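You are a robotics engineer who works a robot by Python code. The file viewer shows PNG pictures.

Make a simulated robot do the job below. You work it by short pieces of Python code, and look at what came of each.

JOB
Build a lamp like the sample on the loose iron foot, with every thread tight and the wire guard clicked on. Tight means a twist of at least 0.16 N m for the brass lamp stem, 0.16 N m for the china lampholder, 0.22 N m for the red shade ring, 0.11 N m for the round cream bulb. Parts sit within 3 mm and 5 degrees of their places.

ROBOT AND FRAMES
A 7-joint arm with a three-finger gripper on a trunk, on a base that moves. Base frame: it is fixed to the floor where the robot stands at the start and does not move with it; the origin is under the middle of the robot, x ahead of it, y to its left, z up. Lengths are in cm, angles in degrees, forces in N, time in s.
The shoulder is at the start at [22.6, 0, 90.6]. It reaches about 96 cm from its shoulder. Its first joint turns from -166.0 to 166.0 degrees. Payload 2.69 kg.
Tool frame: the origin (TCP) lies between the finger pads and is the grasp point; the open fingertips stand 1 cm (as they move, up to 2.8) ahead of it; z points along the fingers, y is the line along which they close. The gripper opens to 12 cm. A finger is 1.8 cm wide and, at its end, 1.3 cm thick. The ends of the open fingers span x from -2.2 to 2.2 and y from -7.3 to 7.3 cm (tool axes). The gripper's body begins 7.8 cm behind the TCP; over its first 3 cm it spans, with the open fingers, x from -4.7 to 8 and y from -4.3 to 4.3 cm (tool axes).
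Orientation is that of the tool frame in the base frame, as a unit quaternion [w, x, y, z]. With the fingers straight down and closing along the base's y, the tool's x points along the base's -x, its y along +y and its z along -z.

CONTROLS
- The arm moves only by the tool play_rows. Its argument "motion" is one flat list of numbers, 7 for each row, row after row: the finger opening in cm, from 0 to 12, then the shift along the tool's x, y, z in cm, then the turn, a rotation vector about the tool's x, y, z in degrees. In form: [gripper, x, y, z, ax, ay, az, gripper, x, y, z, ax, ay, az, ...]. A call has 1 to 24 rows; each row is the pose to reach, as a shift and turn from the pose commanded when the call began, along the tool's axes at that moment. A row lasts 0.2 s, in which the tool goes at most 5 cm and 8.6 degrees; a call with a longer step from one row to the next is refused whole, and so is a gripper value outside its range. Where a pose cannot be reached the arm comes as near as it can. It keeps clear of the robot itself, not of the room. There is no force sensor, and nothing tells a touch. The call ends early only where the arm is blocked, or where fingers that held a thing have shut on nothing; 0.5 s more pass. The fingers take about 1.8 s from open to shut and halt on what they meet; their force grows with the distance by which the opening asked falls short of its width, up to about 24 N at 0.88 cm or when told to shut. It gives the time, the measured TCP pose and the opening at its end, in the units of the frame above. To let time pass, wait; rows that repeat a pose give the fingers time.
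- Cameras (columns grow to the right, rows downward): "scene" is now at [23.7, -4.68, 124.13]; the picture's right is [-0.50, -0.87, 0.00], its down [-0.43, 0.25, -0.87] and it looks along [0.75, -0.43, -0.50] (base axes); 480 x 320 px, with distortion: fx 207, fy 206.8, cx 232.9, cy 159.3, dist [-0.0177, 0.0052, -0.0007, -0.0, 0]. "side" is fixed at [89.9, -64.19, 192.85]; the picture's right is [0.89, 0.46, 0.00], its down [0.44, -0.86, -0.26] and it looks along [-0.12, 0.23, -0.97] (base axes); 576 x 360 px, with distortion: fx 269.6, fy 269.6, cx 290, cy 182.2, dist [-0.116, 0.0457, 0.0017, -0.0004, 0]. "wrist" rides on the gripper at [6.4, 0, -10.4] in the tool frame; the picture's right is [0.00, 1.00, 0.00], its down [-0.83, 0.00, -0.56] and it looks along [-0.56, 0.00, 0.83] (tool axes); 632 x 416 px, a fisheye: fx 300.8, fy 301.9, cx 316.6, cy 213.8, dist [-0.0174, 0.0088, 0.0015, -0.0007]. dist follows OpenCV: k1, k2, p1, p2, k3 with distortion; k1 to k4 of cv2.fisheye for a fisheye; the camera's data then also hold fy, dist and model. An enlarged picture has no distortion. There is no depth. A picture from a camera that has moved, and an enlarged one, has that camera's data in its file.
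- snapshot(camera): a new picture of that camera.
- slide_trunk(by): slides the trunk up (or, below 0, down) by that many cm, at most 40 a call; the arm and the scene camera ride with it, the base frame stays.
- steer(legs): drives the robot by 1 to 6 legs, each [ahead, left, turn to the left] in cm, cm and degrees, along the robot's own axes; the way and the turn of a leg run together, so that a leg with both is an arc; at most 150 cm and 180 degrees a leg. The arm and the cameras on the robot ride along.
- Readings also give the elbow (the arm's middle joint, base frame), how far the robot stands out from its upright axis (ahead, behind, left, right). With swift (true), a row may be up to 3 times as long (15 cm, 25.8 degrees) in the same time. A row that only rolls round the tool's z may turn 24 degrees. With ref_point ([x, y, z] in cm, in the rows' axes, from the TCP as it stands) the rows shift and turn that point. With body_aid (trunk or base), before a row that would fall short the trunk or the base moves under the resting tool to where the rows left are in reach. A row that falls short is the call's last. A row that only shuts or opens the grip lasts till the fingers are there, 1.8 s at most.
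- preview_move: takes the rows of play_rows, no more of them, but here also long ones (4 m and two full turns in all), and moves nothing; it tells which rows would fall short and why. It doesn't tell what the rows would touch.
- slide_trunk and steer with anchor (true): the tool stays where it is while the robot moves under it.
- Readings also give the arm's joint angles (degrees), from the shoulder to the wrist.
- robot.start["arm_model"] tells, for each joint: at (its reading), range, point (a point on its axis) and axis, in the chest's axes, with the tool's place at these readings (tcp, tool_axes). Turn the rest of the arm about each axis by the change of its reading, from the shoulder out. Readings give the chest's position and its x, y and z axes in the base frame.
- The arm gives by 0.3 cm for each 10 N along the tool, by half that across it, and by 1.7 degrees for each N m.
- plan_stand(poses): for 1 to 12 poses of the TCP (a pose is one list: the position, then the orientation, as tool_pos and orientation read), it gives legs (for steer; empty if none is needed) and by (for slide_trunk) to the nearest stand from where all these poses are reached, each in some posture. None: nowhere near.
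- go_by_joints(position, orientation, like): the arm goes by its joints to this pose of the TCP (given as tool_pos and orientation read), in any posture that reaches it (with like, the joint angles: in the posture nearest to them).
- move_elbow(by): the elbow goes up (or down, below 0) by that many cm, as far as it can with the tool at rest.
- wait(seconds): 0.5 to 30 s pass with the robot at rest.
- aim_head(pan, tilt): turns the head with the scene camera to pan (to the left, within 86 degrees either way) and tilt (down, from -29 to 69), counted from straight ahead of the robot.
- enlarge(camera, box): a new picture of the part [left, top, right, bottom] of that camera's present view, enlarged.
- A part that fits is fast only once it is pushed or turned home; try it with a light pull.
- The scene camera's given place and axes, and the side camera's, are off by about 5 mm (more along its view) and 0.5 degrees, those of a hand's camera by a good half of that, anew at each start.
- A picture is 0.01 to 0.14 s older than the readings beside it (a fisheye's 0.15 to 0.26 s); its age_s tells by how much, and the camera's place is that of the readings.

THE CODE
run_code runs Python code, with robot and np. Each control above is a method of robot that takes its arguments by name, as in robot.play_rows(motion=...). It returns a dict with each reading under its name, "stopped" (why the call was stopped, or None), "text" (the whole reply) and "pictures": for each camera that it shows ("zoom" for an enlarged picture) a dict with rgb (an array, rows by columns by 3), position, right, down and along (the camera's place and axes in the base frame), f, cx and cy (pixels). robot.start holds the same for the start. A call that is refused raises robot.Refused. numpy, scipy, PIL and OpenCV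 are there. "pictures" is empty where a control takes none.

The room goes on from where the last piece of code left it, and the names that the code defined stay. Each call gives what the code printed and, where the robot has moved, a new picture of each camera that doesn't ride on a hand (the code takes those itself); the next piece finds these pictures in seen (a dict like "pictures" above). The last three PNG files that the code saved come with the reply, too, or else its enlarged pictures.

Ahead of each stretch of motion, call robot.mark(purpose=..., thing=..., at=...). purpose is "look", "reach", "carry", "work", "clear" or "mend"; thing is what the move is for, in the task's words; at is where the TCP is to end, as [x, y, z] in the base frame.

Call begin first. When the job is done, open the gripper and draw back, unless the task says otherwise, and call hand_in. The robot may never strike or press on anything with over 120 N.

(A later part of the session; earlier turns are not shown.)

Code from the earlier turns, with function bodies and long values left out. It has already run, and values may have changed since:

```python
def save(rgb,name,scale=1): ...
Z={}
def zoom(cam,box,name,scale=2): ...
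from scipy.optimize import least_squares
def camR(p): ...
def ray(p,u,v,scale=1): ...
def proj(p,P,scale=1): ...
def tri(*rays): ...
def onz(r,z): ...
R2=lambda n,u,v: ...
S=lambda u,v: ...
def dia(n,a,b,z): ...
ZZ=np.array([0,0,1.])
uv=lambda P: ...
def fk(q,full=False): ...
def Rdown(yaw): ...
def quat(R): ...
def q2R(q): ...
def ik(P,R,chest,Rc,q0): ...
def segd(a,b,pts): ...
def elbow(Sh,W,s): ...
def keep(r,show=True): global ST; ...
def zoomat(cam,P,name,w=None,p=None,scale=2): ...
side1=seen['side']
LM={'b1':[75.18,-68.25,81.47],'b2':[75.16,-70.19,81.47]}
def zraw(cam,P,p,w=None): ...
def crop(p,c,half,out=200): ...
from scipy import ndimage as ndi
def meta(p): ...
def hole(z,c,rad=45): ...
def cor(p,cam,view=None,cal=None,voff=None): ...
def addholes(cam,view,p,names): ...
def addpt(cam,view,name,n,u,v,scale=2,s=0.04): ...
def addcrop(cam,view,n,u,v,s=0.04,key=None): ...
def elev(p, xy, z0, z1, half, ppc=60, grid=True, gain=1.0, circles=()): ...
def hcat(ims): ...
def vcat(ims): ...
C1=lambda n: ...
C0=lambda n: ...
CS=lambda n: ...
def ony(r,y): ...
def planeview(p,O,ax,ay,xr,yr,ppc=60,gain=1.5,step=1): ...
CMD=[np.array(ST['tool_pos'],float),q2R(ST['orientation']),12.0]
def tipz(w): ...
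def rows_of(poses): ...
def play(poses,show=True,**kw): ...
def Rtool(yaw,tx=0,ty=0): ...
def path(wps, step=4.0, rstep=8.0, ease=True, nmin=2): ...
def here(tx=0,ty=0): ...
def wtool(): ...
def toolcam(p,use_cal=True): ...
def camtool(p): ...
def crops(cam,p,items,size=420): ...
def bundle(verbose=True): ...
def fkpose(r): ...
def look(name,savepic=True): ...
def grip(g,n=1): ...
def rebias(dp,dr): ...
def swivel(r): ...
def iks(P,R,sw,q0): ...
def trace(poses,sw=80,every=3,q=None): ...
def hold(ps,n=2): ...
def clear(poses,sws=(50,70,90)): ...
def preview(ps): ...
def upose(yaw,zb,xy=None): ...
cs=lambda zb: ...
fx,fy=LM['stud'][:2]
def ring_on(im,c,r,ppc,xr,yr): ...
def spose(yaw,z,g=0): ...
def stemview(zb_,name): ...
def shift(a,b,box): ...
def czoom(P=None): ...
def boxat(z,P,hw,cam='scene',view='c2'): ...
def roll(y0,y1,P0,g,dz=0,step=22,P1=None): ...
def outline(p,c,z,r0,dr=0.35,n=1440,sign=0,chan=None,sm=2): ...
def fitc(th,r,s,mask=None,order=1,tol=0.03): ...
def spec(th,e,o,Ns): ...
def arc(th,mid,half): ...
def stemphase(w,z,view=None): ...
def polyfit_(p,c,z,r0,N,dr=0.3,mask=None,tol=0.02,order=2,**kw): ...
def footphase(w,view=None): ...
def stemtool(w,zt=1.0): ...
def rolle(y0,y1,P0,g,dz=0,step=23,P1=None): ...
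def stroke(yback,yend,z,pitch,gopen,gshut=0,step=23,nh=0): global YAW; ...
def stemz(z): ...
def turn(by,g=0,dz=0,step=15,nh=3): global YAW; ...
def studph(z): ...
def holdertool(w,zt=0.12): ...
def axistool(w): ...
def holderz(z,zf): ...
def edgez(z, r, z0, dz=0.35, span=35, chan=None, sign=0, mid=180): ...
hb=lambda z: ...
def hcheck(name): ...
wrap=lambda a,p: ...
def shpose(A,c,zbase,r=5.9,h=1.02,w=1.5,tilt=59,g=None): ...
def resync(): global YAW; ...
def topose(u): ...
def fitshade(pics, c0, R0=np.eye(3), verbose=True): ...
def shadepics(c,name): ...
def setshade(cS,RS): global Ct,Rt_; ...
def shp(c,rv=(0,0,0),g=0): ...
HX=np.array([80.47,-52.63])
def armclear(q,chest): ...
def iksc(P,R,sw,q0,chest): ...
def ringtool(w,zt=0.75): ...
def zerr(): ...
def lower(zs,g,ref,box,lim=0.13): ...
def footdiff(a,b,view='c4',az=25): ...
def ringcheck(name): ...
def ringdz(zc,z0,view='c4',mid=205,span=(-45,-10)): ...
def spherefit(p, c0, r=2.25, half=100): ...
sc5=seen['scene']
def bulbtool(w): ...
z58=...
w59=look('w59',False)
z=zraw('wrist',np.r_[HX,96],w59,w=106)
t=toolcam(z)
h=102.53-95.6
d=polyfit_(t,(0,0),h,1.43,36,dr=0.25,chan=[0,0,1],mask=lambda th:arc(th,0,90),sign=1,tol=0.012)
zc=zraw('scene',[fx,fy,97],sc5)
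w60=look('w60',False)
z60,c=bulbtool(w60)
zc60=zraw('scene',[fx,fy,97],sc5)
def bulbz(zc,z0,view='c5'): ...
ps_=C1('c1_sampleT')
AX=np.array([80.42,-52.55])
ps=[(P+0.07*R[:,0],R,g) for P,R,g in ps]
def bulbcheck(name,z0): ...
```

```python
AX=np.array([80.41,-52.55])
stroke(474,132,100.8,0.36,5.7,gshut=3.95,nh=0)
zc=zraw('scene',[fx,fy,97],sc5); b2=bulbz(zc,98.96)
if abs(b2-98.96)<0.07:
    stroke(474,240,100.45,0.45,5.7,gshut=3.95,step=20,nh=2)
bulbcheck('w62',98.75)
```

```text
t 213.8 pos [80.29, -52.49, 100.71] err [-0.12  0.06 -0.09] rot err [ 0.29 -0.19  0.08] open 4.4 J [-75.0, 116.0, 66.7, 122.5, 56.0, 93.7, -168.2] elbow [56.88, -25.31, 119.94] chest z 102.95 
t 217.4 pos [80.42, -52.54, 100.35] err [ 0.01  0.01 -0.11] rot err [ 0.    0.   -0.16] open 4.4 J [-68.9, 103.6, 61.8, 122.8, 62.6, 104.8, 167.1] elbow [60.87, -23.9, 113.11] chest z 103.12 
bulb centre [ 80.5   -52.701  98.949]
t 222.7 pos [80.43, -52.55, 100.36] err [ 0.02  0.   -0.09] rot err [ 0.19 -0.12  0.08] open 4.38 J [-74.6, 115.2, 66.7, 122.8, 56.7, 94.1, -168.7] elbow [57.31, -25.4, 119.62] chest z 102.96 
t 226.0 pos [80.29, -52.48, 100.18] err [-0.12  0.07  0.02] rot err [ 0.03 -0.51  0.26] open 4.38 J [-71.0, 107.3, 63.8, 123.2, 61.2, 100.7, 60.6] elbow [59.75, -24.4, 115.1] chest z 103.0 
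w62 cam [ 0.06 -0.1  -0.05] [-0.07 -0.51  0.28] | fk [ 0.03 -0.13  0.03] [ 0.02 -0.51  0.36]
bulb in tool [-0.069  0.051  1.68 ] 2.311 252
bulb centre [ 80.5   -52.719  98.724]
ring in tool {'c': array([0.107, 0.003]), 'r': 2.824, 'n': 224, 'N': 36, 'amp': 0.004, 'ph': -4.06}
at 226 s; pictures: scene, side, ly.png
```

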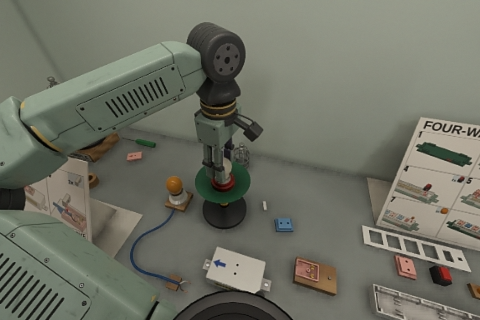

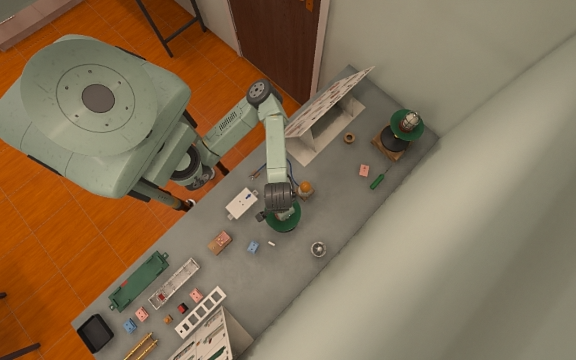

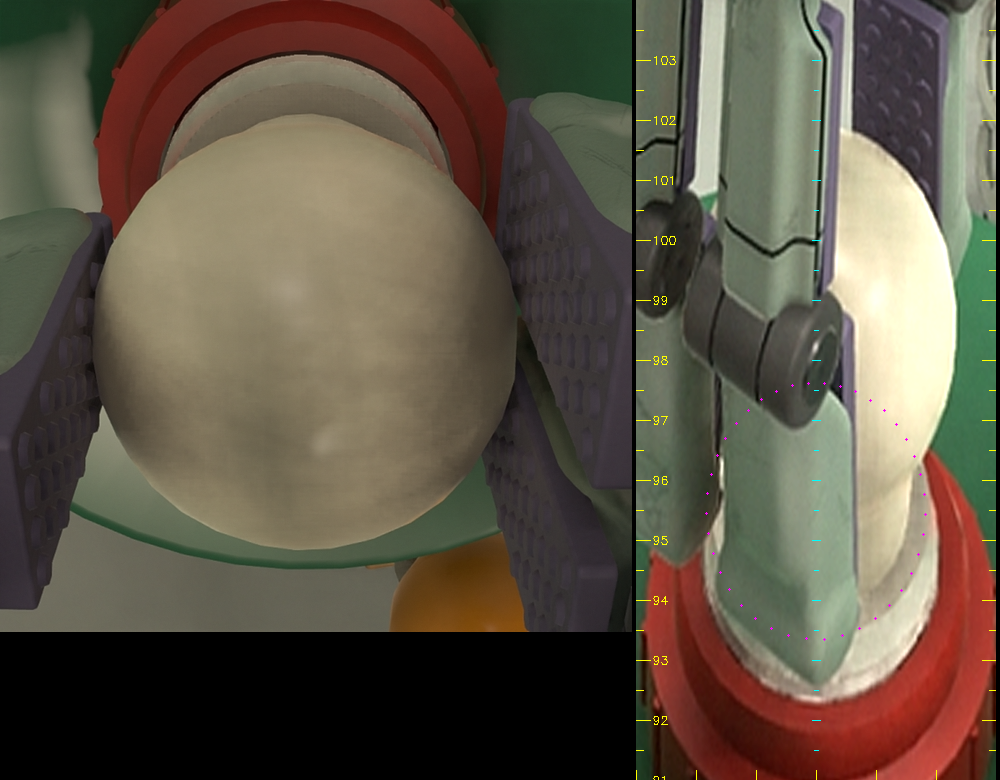

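```python
turn(9,3.95,dz=-0.05,step=3,nh=3)
bulbcheck('w63',98.72)
wa=Z['w63']
```

```text
t 227.4 pos [80.46, -52.53, 100.17] err [0.05 0.02 0.06] rot err [-0.11 -0.56  0.44] open 4.38 J [-70.2, 105.5, 63.0, 123.3, 62.0, 102.3, 68.7] elbow [60.25, -23.92, 114.11] chest z 102.99 
w63 cam [ 0.18  0.01 -0.09] [-0.13 -0.48  0.37] | fk [-0.01 -0.14  0.02] [-0.12 -0.47  0.32]
bulb in tool [-0.113  0.063  1.68 ] 2.325 235
bulb centre [ 80.5   -52.678  98.711]
ring in tool {'c': array([0.109, 0.003]), 'r': 2.805, 'n': 206, 'N': 36, 'amp': 0.0047, 'ph': -3.55}
at 227 s; pictures: scene, side, ly.png
```

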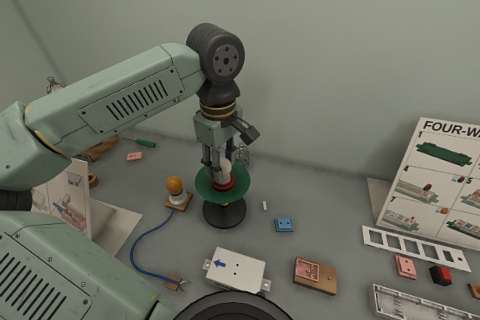

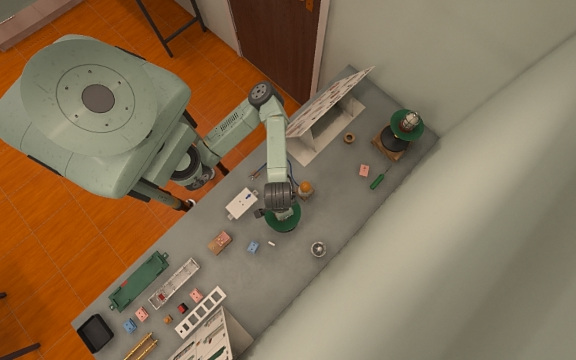

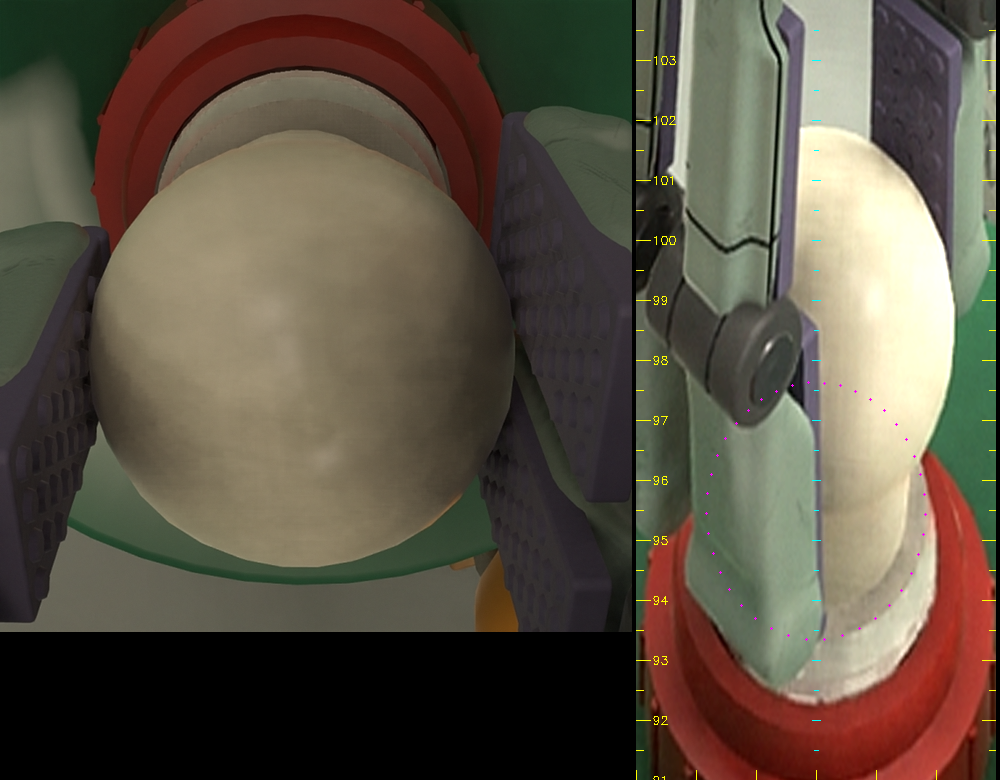

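```python
def bulbres(z):
    t=toolcam(z); c=np.array([-0.08,0.06,1.68]); r=2.28
    for it in range(3):
        d=c-t['position']; d/=np.linalg.norm(d); a=np.array([-1.,0,0]); a=a-d*(a@d); a/=np.linalg.norm(a); b=np.cross(d,a)
        th=np.radians(np.linspace(-180,180,720,endpoint=False)); rr=np.linspace(r-.15,r+.15,241)
        P=c+np.cos(th)[:,None,None]*rr[None,:,None]*a+np.sin(th)[:,None,None]*rr[None,:,None]*b; m=proj(t,P.reshape(-1,3))
        I=ndi.map_coordinates(z['rgb'].astype(float)@[1,0,-0.5],[m[:,1],m[:,0]],order=3).reshape(720,241); G_=np.abs(ndi.gaussian_filter1d(I,8,axis=1,order=1))
        k,e,o=fitc(th,rr[G_.argmax(1)],G_.max(1),order=1 if it<2 else 3); c=c+k[1]*a+k[2]*b; r=k[0]
    return ndi.gaussian_filter1d(np.where(o,e,0),2),o
Rz={n:bulbres(z) for n,z in (('58',z58),('61',Z['w61z']),('62',Z['w62z']),('63',Z['w63z']))}
for a,b in (('58','61'),('62','63'),('61','62')):
    o=Rz[a][1]&Rz[b][1]; hp=lambda e:e-ndi.gaussian_filter1d(e,14); print(a,b,o.sum(),np.corrcoef(hp(Rz[a][0])[o],hp(Rz[b][0])[o])[0,1])
robot.mark(purpose='clear',thing='round cream bulb',at=[80.41,-52.55,105])
play(grip(6.0))
wb=look('w64',False)
for bx in ((500,150,600,260),(20,100,110,200),(200,0,420,25)): print(shift(wa,wb,bx))
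save(hcat([wa['rgb'],wb['rgb']]),'ly.png')
```

```text
58 61 339 0.7494880970515178
62 63 448 0.5172741103815924
61 62 377 0.4169122645924654
t 228.2 pos [80.46, -52.54, 100.17] err [0.05 0.01 0.06] rot err [-0.21 -0.1  -0.07] open 5.96 J [-69.9, 105.4, 63.2, 123.0, 61.8, 102.6, 69.2] elbow [60.41, -24.05, 113.69] chest z 102.99 
w64 cam [ 0.07 -0.01 -0.09] [-0.11 -0.08 -0.25] | fk [-0.01 -0.17 -0.02] [-0.14  0.03 -0.21]
[-0.29 -1.63]
[-1.4   2.69]
[-1.68  1.49]
at 228 s; pictures: scene, side, ly.png
```

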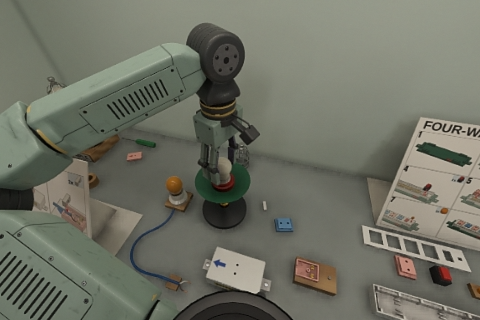

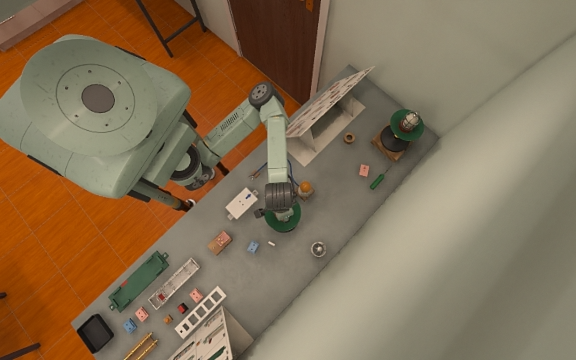

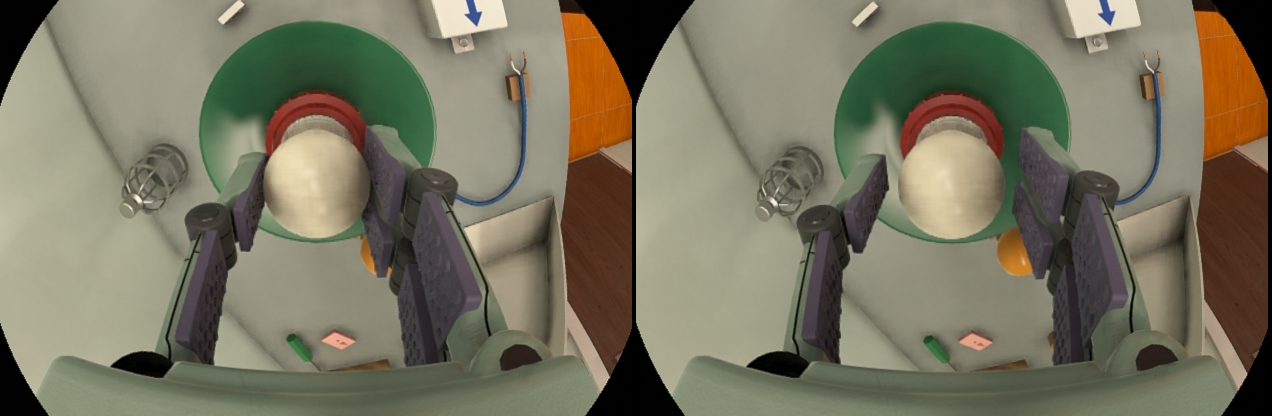

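```python
gx,gy,gz=LM['guard']; ch=np.array(ST['chest position']); print(LM['guard'],uv(LM['guard']))
for P in ([90,-55,104],[gx,gy,96],[gx,gy,91.4]):
  for sw in (60,72,80,88):
    q,E=iksc(np.array(P),Rdown(250),sw,np.array(ST['joint angles']),ch); print(P[2],sw,q.round(0),(E-[74.8,-27.5,106.4]).round(1),armclear(q,ch))
save(hcat([elev(C1('c1_guard'),LM['guard'],76.5,91.5,3.5,gain=1.8,circles=[(2.85,79.88),(2.85,80.8),(2.47,80.8),(.87,89.75),(.87,88.95)]),elev(C0('c_foot'),LM['guard'],76.5,91.5,3.5,gain=1.8,circles=[(2.85,79.88),(2.85,80.8),(2.47,80.8),(.87,89.75),(.87,88.95)])]),'ly.png')
```

```text
[ 98.903 -58.019  89.829] [111.728 -25.788  89.829]
104 60 [-62. 130.  82. 102.  49.  88.  68.] [-13.4  -5.3  20.2] (24.6, 24.9)
104 72 [-60. 121.  76. 102.  57.  95.  62.] [-11.   -3.1  15.8] (19.8, 19.7)
104 80 [-58. 115.  72. 102.  61. 101.  59.] [-9.3 -2.2 12.8] (16.2, 16.1)
104 88 [-56. 109.  68. 102.  66. 106.  56.] [-7.6 -1.8  9.6] (12.5, 12.6)
96 60 [-44. 123.  99.  90.  57.  83.  69.] [-4.9 -9.1 15.9] (19.4, 19.1)
96 72 [-45. 115.  90.  90.  65.  90.  65.] [-3.5 -7.2 11.7] (14.5, 14.3)
96 80 [-44. 109.  84.  90.  71.  95.  63.] [-2.6 -6.4  8.7] (11.3, 11.3)
96 88 [-44. 103.  79.  90.  76. 101.  61.] [-1.6 -6.2  5.6] (8.6, 8.6)
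91.4 60 [-44. 120. 102.  93.  60.  78.  67.] [-4.1 -8.5 14.1] (17.5, 17.1)
91.4 72 [-45. 112.  93.  93.  68.  86.  63.] [-3.  -6.5  9.7] (12.5, 12.2)
91.4 80 [-45. 106.  88.  93.  74.  92.  61.] [-2.2 -5.8  6.6] (9.4, 9.2)
91.4 88 [-44. 100.  82.  93.  79.  97.  60.] [-1.5 -5.5  3.4] (6.9, 6.7)
at 228 s; pictures: ly.png
```

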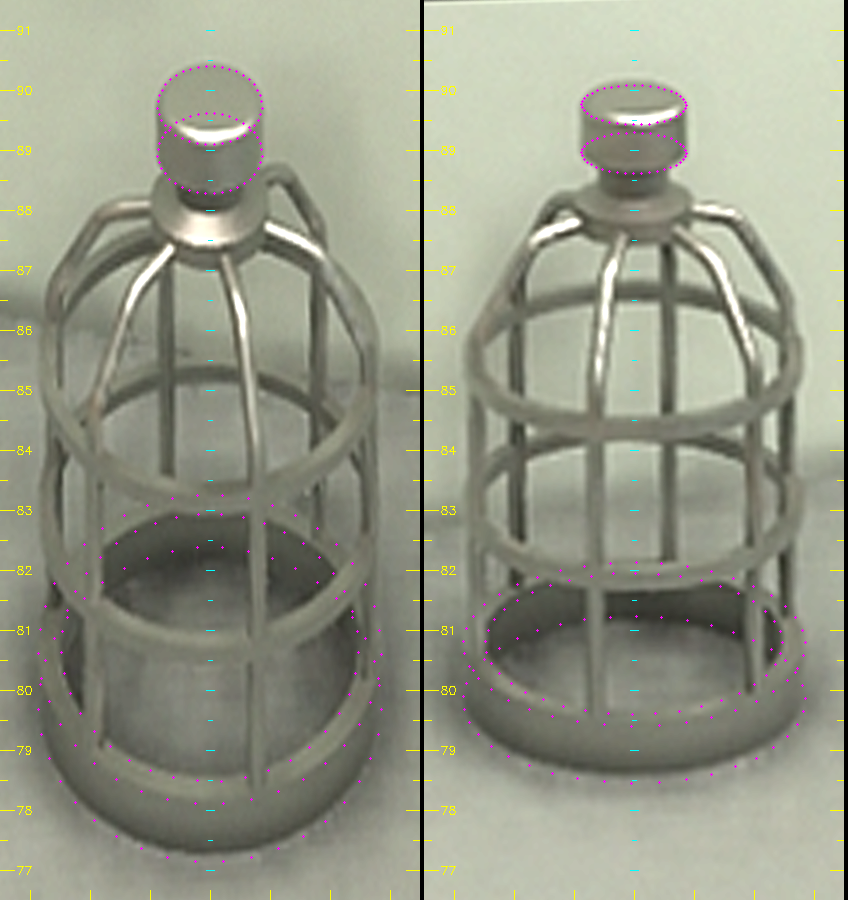

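```python
robot.mark(purpose='reach',thing='wire guard',at=[float(gx),float(gy),91.3])
ps=hold(path([here(),[80.6,-52.6,104.6,236,0,0,6],[86,-54.2,105.2,244,0,0,5],[96.5,-57.3,101,252,0,0,4],[gx,gy,95.2,252.6,0,0,4]],step=3.5),2)
print(len(ps),preview(ps)); play(ps); YAW=252.6; print(swivel(ST),armclear(ST['joint angles'],np.array(ST['chest position'])))
w65=look('w65'); z65=zraw('wrist',[gx,gy,86],w65,w=150); t=toolcam(z65)
save(hcat([planeview(t,[0,0,95.15-89.78],[0,1,0],[-1,0,0],(-3,3),(-3.5,3),ppc=100,gain=1.3),planeview(t,[0,0,95.15-80.75],[0,1,0],[-1,0,0],(-4,4),(-4,4),ppc=80,gain=1.3)]),'ly.png')
zoomat('scene',[fx,fy,96],'c_a',p=sc5); bulbz(Z['c_a'],98.72)
```

```text
12 every row is in reach
t 230.7 pos [98.82, -57.95, 95.03] err [-0.08  0.07 -0.17] rot err [ 0.14 -0.18 -0.01] open 4.15 J [-44.5, 107.9, 84.3, 90.8, 72.2, 95.1, 59.4] elbow [72.4, -33.68, 114.53] chest z 102.89 
80.21513517468811 (10.6, 10.5)
w65 cam [ 0.02  0.02 -0.07] [ 0.11 -0.31 -0.01] | fk [ 0.02 -0.01 -0.11] [ 0.11 -0.24 -0.01]
bulb centre [ 80.5   -52.685  98.739]
at 231 s; pictures: scene, side, w65.png, ly.png, c_a.png
```

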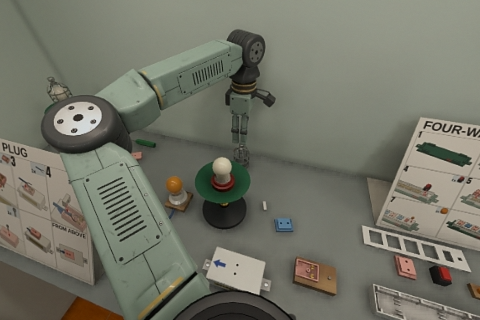

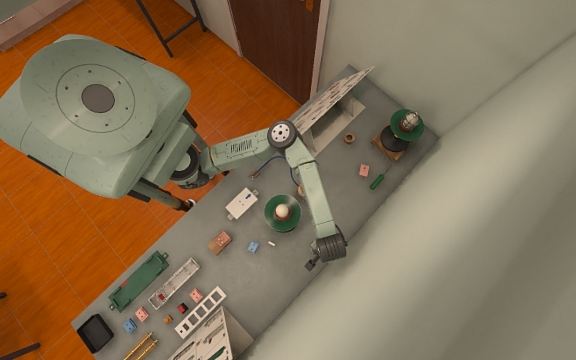

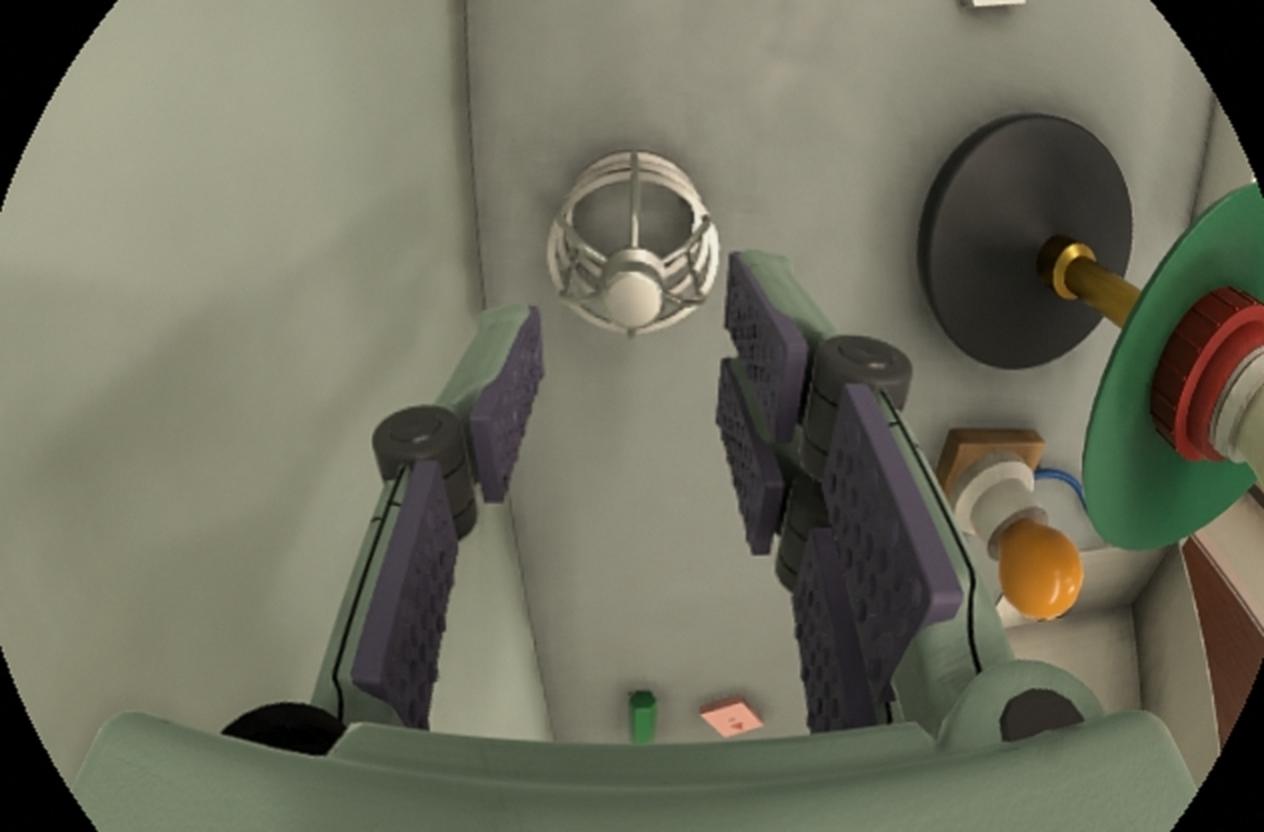

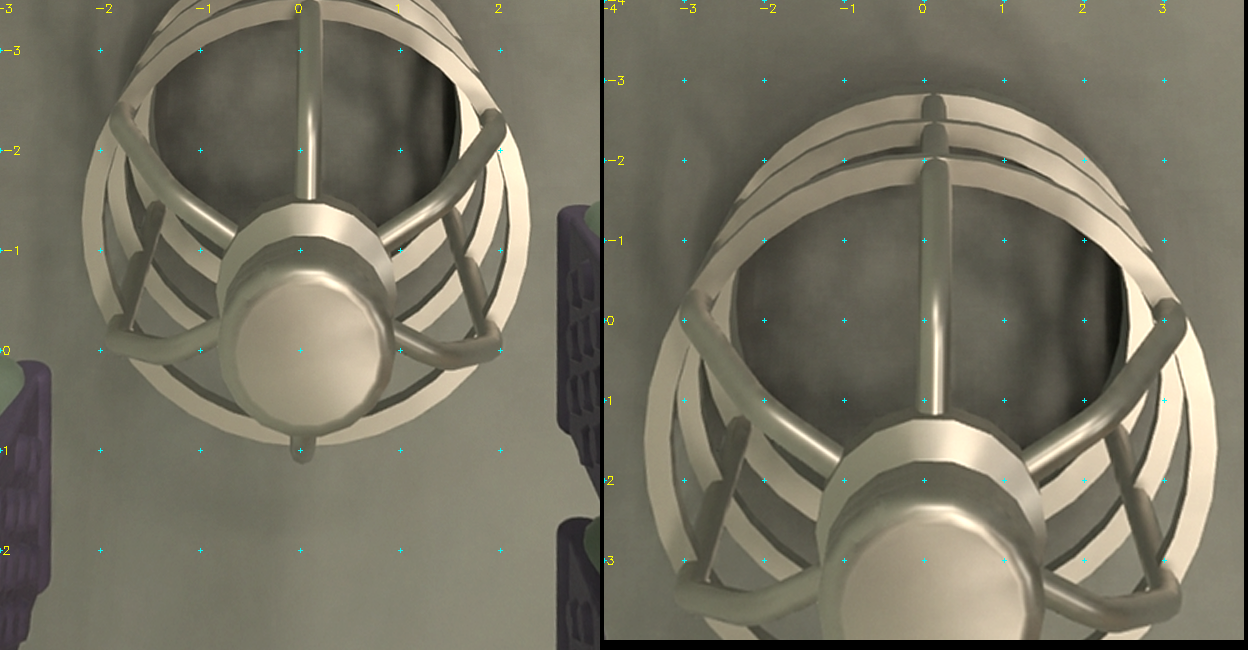

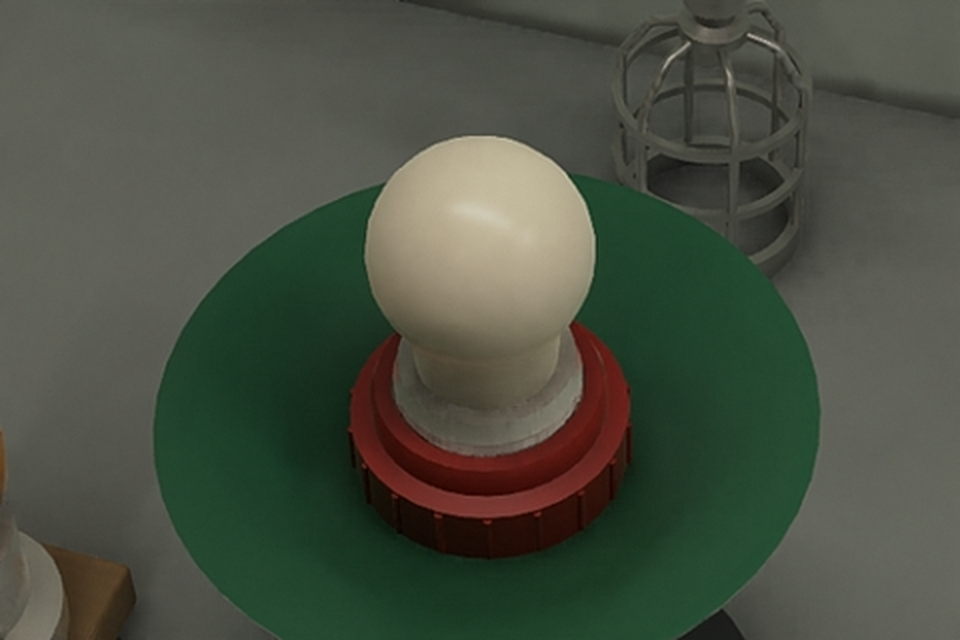

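```python
rebias([0,0.0,-0.09],[0.1,-0.18,0])
GP=np.array([gx-0.02,gy,91.25]); Rg=Rdown(252.6)
play(path([here(),list(GP)+[252.6,0,0,3.3]],step=2.0)+[(GP,Rg,2.9),(GP,Rg,1.2),(GP,Rg,1.2),(GP,Rg,1.2)]); print(swivel(ST),armclear(ST['joint angles'],np.array(ST['chest position'])))
def guardview(w):
    z=zraw('wrist',CMD[0]-ZZ*6,w,w=190); t=toolcam(z)
    im=planeview(t,[0,0,10.5],[0,1,0],[-1,0,0],(-4.5,4.5),(-4.5,6),ppc=65,gain=1.3); return ring_on(im,(0.05,0),2.8,65,-4.5,-4.5),t
w66=look('w66'); im66,t66=guardview(w66)
robot.mark(purpose='carry',thing='wire guard',at=[80.47,-52.63,105.4])
if 1.35<ST['opening']<1.85: play([(GP+ZZ*d,Rg,1.2) for d in (0.2,0.6,1.0,1.3,1.4)])
w67=look('w67',False); im67,t67=guardview(w67); save(hcat([im66,im67]),'ly.png')
```

```text
t 233.2 pos [98.91, -57.92, 91.33] err [0.03 0.1  0.08] rot err [ 0.23 -0.12 -0.01] open 1.67 J [-44.9, 105.2, 86.9, 93.1, 74.9, 92.1, 58.4] elbow [72.6, -33.57, 112.45] chest z 102.89 
80.87928156819422 (9.0, 8.7)
w66 cam [ 0.12 -0.04  0.08] [ 0.15 -0.14 -0.03] | fk [0.07 0.04 0.02] [ 0.11 -0.24  0.09]
t 234.5 pos [98.86, -58.13, 92.73] err [-0.02 -0.11  0.08] rot err [ 0.14 -0.18 -0.01] open 1.67 J [-44.7, 106.2, 85.9, 92.3, 73.8, 93.2, 58.7] elbow [72.57, -33.54, 113.29] chest z 102.89 
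w67 cam [ 0.14 -0.21  0.16] [ 0.13 -0.29 -0.07] | fk [ 0.05 -0.07  0.05] [ 0.05 -0.19  0.04]
at 235 s; pictures: scene, side, w66.png, ly.png
```

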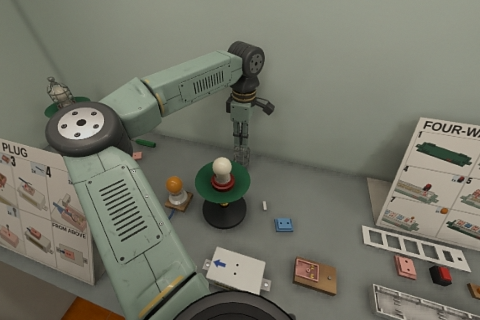

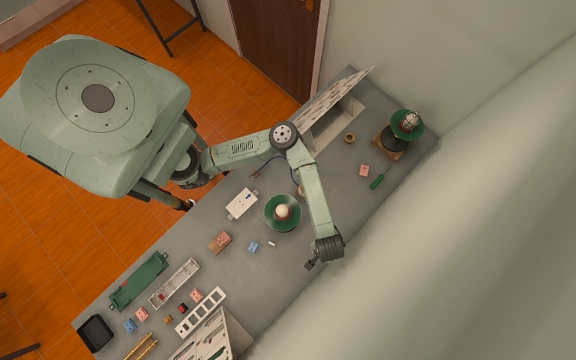

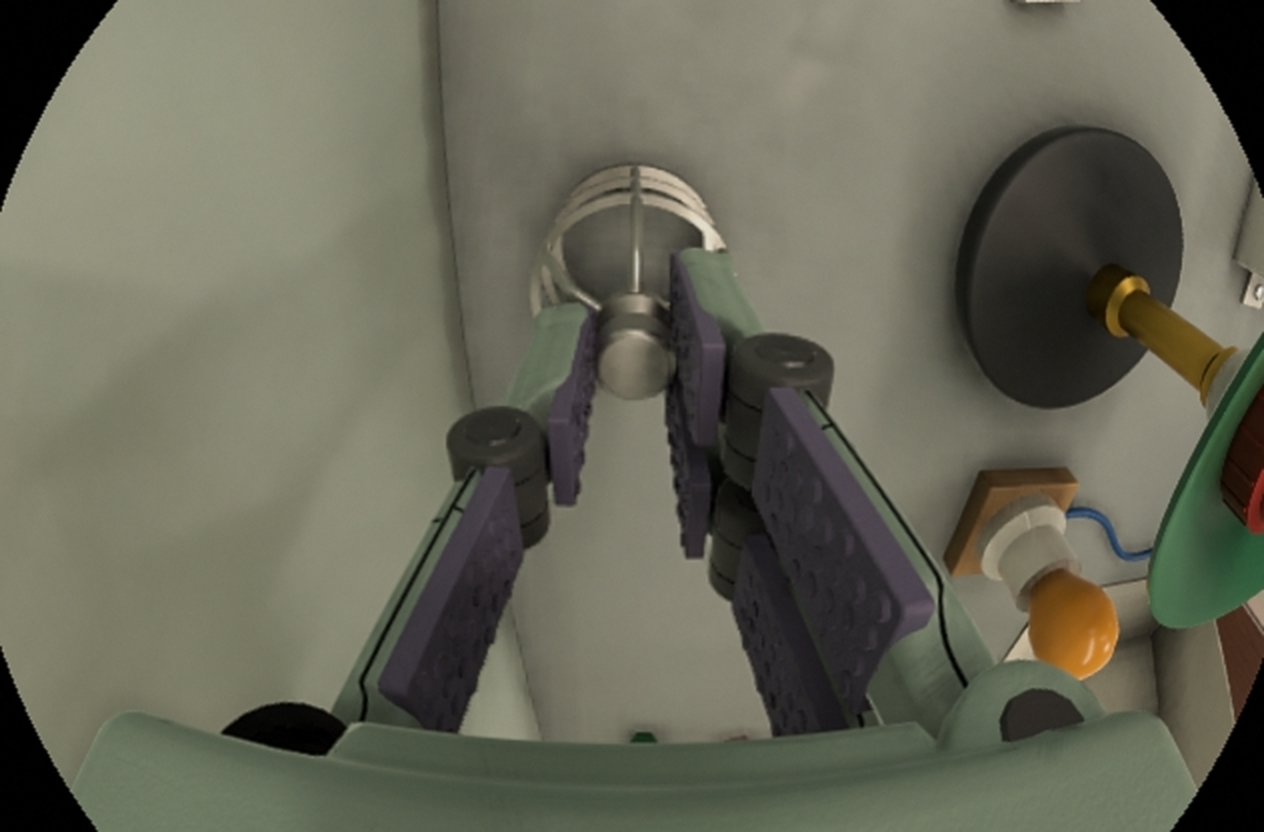

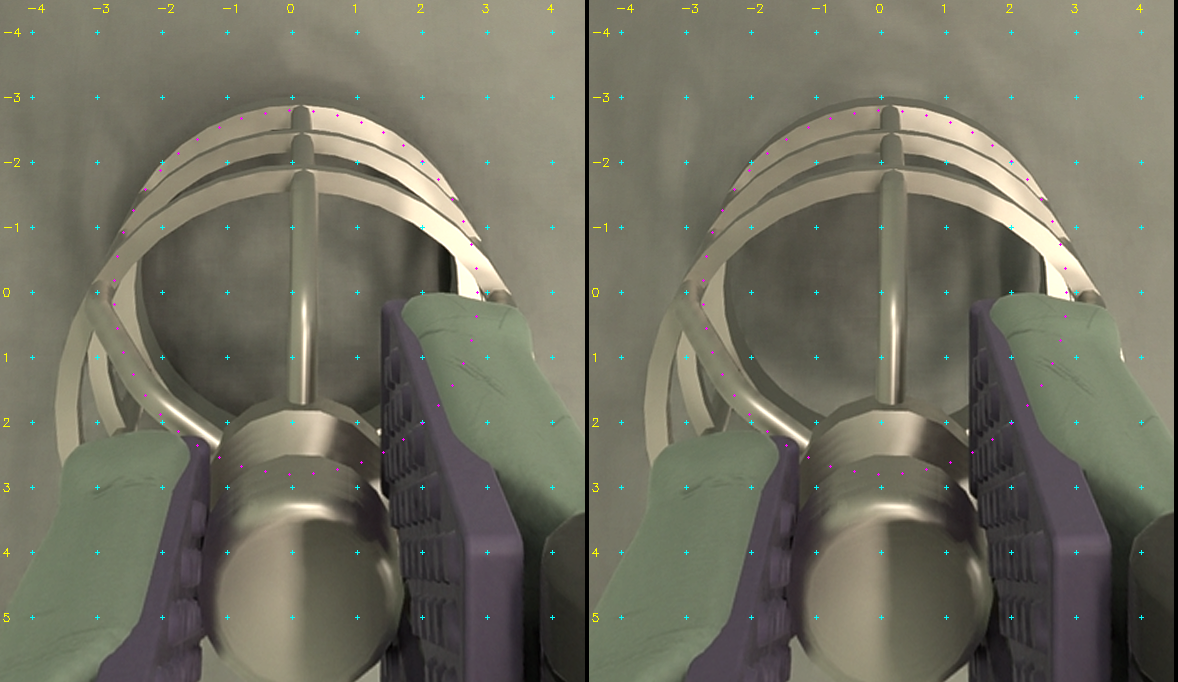

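```python
AX=np.array([80.47,-52.58])
ps=hold(path([here(),[97.3,-57.5,104,254,0,0,1.2],[89.5,-55.2,112.9,259,0,0,1.2],[82,-53,113.4,263,0,0,1.2],[AX[0],AX[1],112.6,264,0,0,1.2]],step=3.0),2)
pv=preview(ps); print(len(ps),pv)
if pv.startswith('every'):
    play(ps); YAW=264
    w68=look('w68'); im68,t68=guardview(w68); zc68=zraw('scene',[fx,fy,100],sc5)
    h=CMD[0][2]-94.0; print('ring',polyfit_(t68,(0,0),h,2.9,36,dr=0.4,chan=[1,-1,0],mask=lambda th:arc(th,0,70),sign=-1,tol=0.02))
    t2=toolcam(zraw('wrist',np.r_[HX,94],w68,w=190)); print('shade',polyfit_(t2,(0.,0),CMD[0][2]-94.1,6.9,48,dr=0.5,chan=[1,-1,0],mask=lambda th:arc(th,0,120),sign=1,tol=0.02))
    save(hcat([im68,elev(cor(zc68,'scene','c5'),HX,91,107,4.5,ppc=50,gain=1.8,circles=[(2.8,CMD[0][2]-11.4),(2.9,94.02)])]),'ly.png')
```

```text
15 every row is in reach
t 237.6 pos [80.52, -52.64, 112.64] err [ 0.05 -0.06  0.04] rot err [ 0.16 -0.01 -0.  ] open 1.67 J [-70.0, 118.9, 55.1, 107.6, 49.6, 109.4, 42.1] elbow [58.53, -27.31, 122.07] chest z 102.86 
w68 cam [-0.07 -0.19  0.02] [ 0.07 -0.04 -0.14] | fk [-0.03 -0.17 -0.02] [ 0.07 -0.01 -0.14]
ring {'c': array([-0.069,  0.139]), 'r': 2.89, 'n': 461, 'N': 36, 'amp': 0.004, 'ph': 2.86}
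shade {'c': array([-0.103,  0.177]), 'r': 6.87, 'n': 910, 'N': 48, 'amp': 0.0051, 'ph': 3.38}
at 238 s; pictures: scene, side, w68.png, ly.png
```

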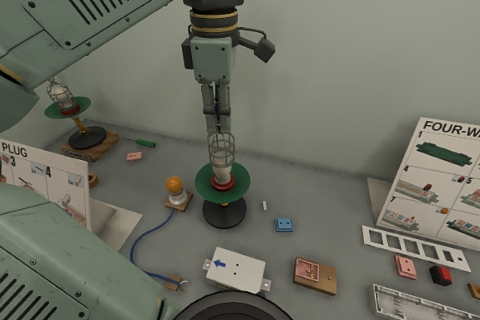

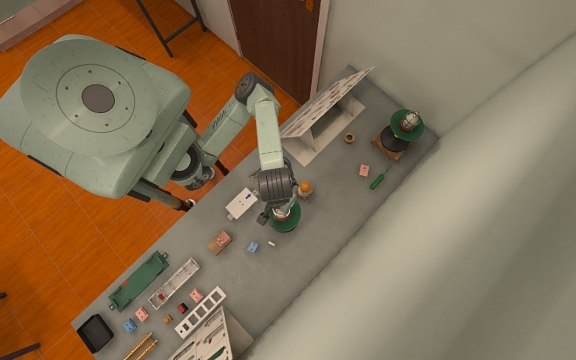

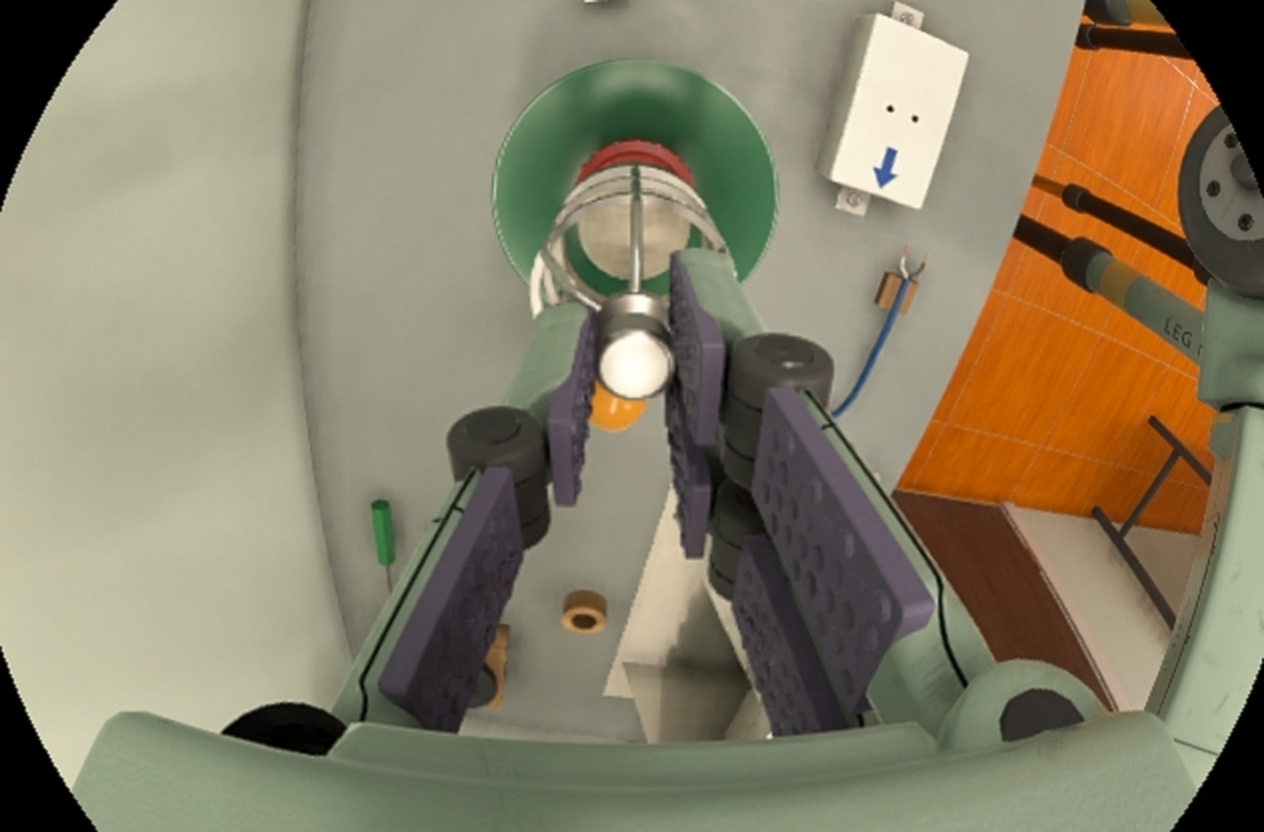

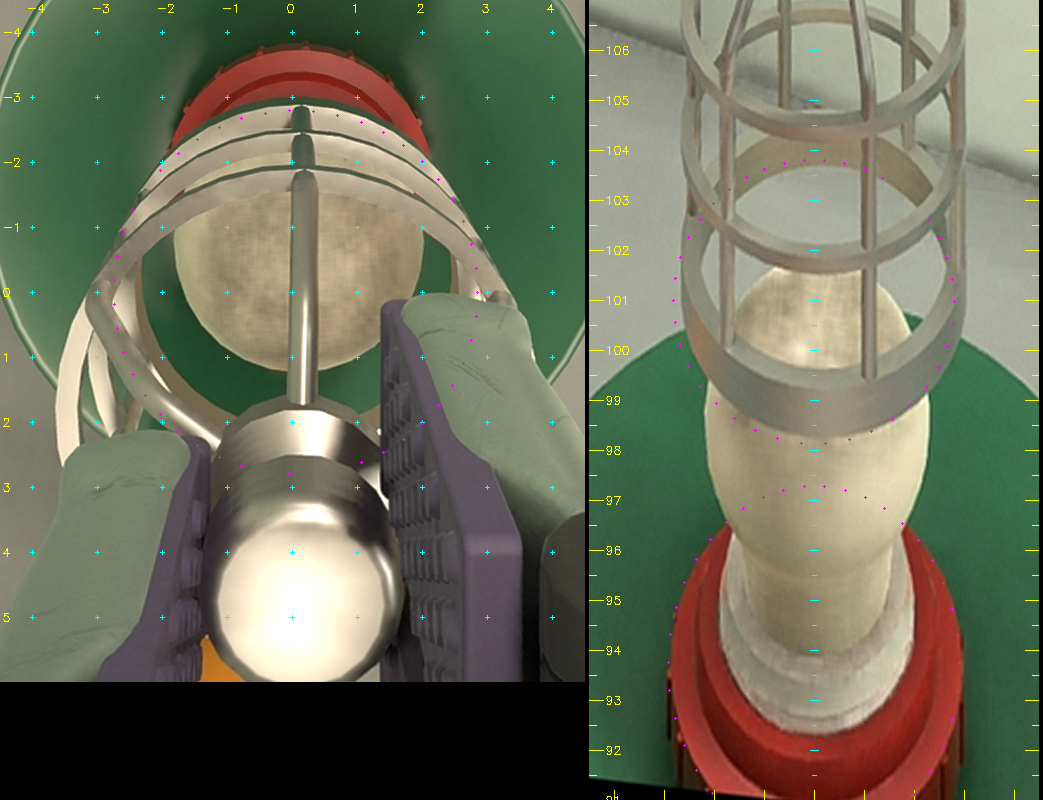

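```python
AX=AX+[-0.03,0.12]
play([(np.r_[AX,z],Rdown(264),1.2) for z in (112.1,111.3,110.5,109.7,108.7,107.7,107.0,106.7,106.7,106.7)])
def gcheck(name):
    w=look(name,False); im,t=guardview(w); zc=zraw('scene',[fx,fy,97],sc5); Z[name+'c']=zc
    print('in hand',shift(w68,w,(298,143,336,200)))
    t2=toolcam(zraw('wrist',np.r_[HX,94],w,w=230)); print('shade',polyfit_(t2,(0.,0),CMD[0][2]-94.1,6.9,48,dr=0.5,chan=[1,-1,0],mask=lambda th:arc(th,0,120),sign=1,tol=0.02))
    save(hcat([im,elev(cor(zc,'scene','c5'),HX+[0.04,-0.06],88.5,104,4,ppc=60,gain=1.8,circles=[(2.8,94.05),(2.8,94.9)])]),'ly.png')
gcheck('w69')
```

```text
t 239.7 pos [80.38, -52.55, 106.67] err [-0.06 -0.09 -0.03] rot err [ 0.01  0.16 -0.16] open 1.67 J [-71.3, 114.2, 59.0, 115.5, 53.8, 104.4, 40.4] elbow [58.93, -25.61, 119.18] chest z 102.86 
w69 cam [-0.01 -0.01 -0.01] [ 0.1   0.11 -0.23] | fk [ 0.02 -0.04 -0.03] [ 0.06  0.04 -0.12]
in hand [ 0.12 -0.03]
shade {'c': array([ 0.129, -0.003]), 'r': 6.85, 'n': 847, 'N': 48, 'amp': 0.0059, 'ph': 3.44}
at 240 s; pictures: scene, side, ly.png
```

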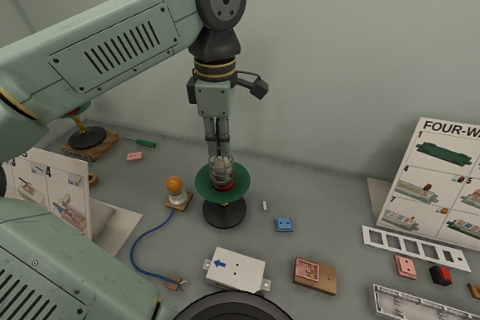

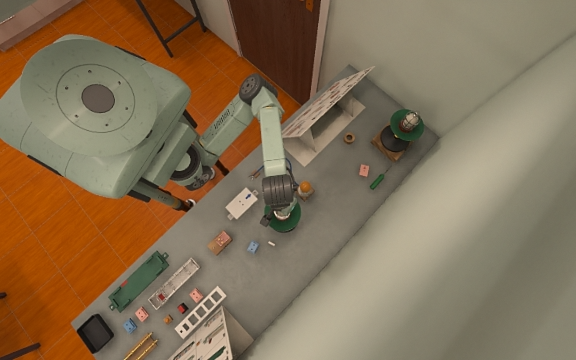

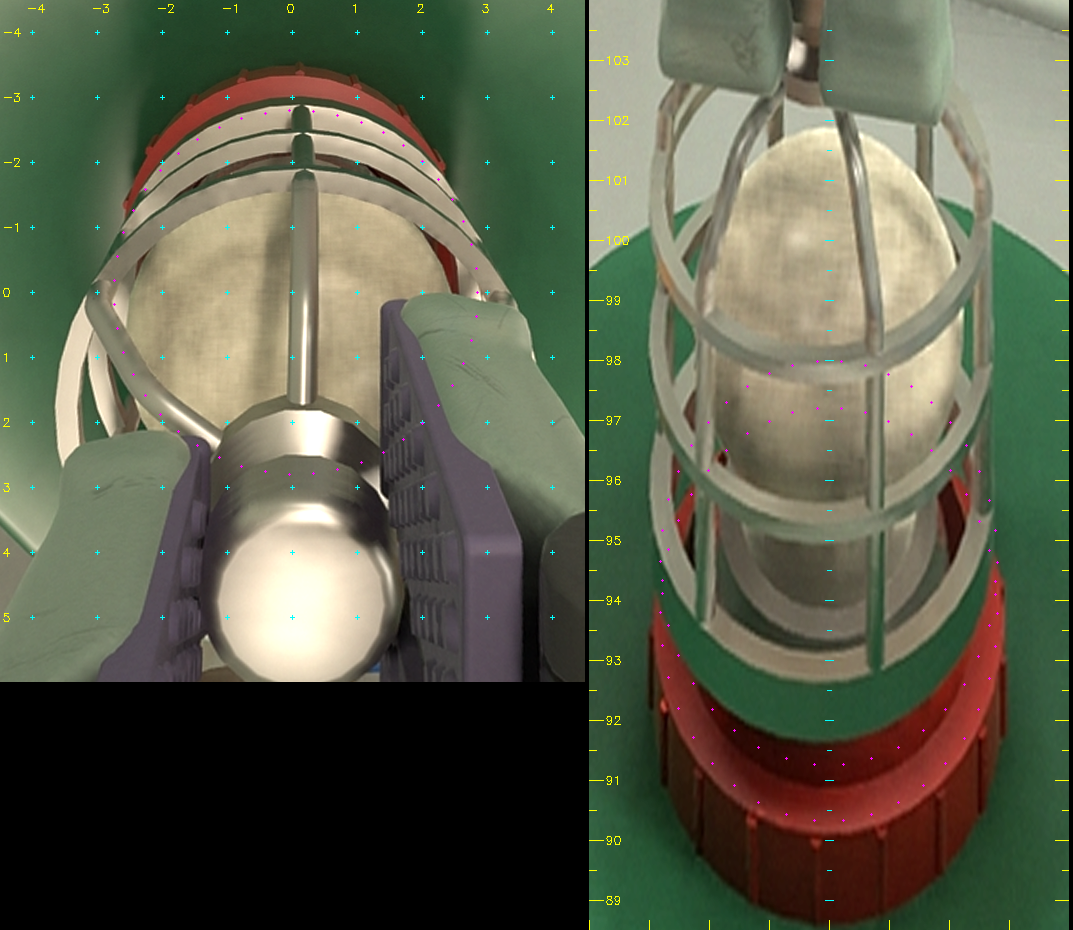

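```python
AX=np.array([80.52,-52.57])
robot.mark(purpose='carry',thing='wire guard',at=[AX[0],AX[1],105.42])
play([(np.r_[AX,106.55],CMD[1],1.2),(np.r_[AX,106.3],CMD[1],1.2),(np.r_[AX,106.05],CMD[1],1.2)])
print(zerr()[0])
gcheck('w70')
```

```text
t 240.6 pos [80.47, -52.69, 105.96] err [-0.05 -0.12 -0.09] rot err [ 0.09  0.08 -0.16] open 1.67 J [-71.1, 113.8, 59.6, 116.1, 54.3, 103.8, 40.2] elbow [58.92, -25.58, 119.23] chest z 102.86 
0.001945766429514606
w70 cam [ 0.05 -0.07  0.08] [ 0.07 -0.02 -0.13] | fk [ 0.03 -0.08  0.01] [-0.01  0.05 -0.23]
in hand [ 0.02 -0.14]
shade {'c': array([0.081, 0.134]), 'r': 6.793, 'n': 847, 'N': 48, 'amp': 0.0055, 'ph': 3.48}
at 241 s; pictures: scene, side, ly.png
```

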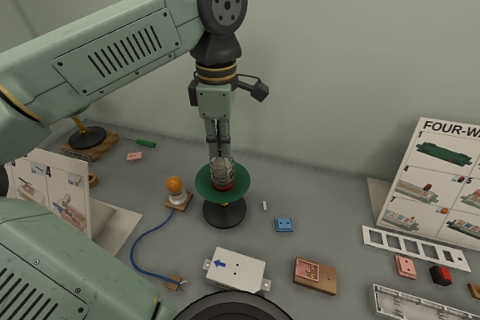

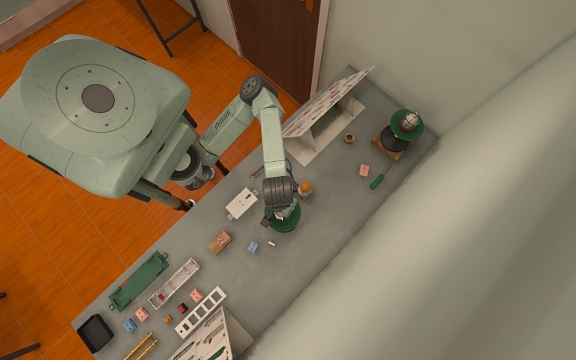

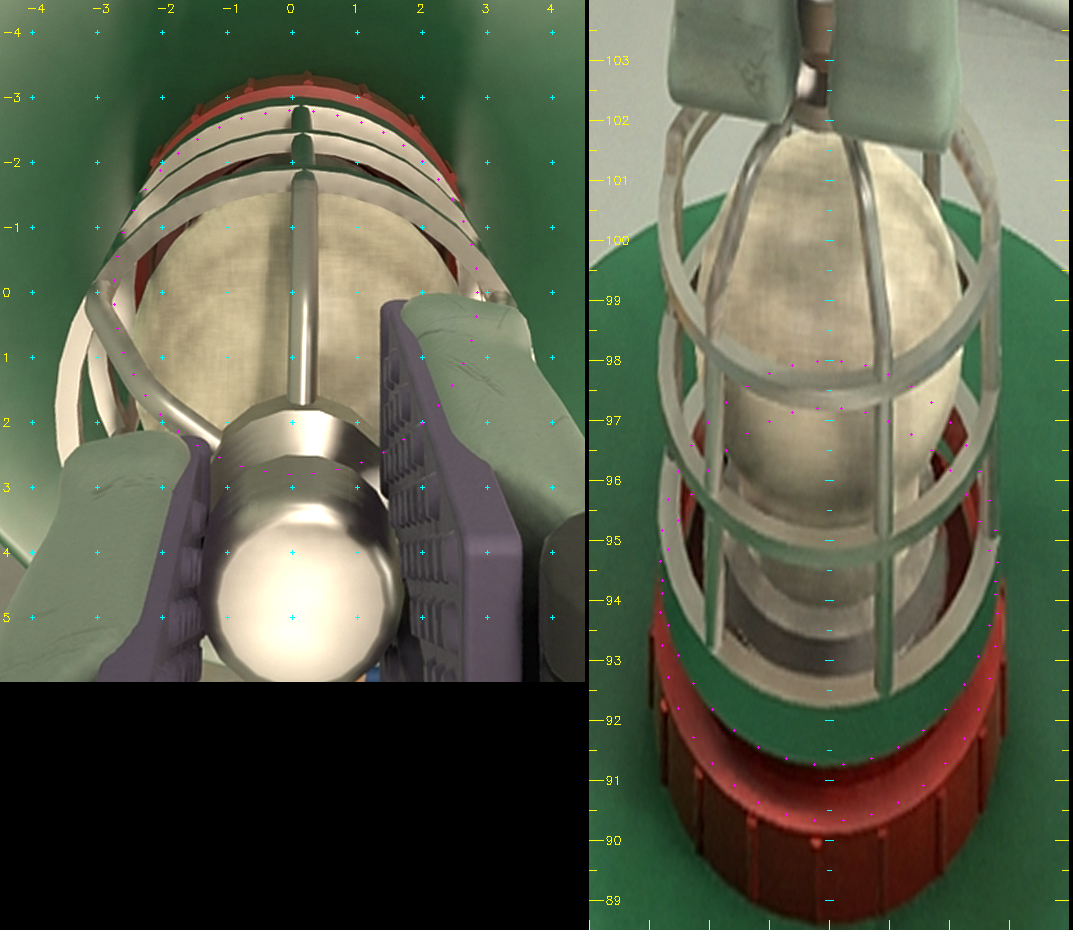

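```python
robot.mark(purpose='work',thing='wire guard',at=[AX[0],AX[1],105.42])
play([(np.r_[AX,105.9],CMD[1],1.2),(np.r_[AX,105.75],CMD[1],1.2)])
print(zerr()[0])
gcheck('w71')
ims=[elev(cor(Z[n+'c'],'scene','c5'),HX+[0.04,-0.06],88.5,104,3.5,ppc=55,gain=1.8,circles=[(2.8,94.05),(2.8,94.9)]) for n in ('w69','w70','w71')]
save(hcat(ims),'cmp.png')
```

```text
t 241.2 pos [80.61, -52.6, 105.91] err [ 0.09 -0.03  0.16] rot err [ 0.09  0.08 -0.16] open 1.67 J [-71.1, 113.6, 59.9, 116.4, 54.6, 103.6, 40.1] elbow [59.03, -25.38, 118.94] chest z 102.86 
0.08974491781130212
w71 cam [-0.04  0.04  0.1 ] [ 0.08  0.02 -0.17] | fk [ 0.07 -0.06  0.01] [ 0.06  0.07 -0.17]
in hand [-0.01 -0.15]
shade {'c': array([0.079, 0.146]), 'r': 6.797, 'n': 873, 'N': 48, 'amp': 0.0058, 'ph': 3.33}
at 241 s; pictures: scene, side, ly.png, cmp.png
```

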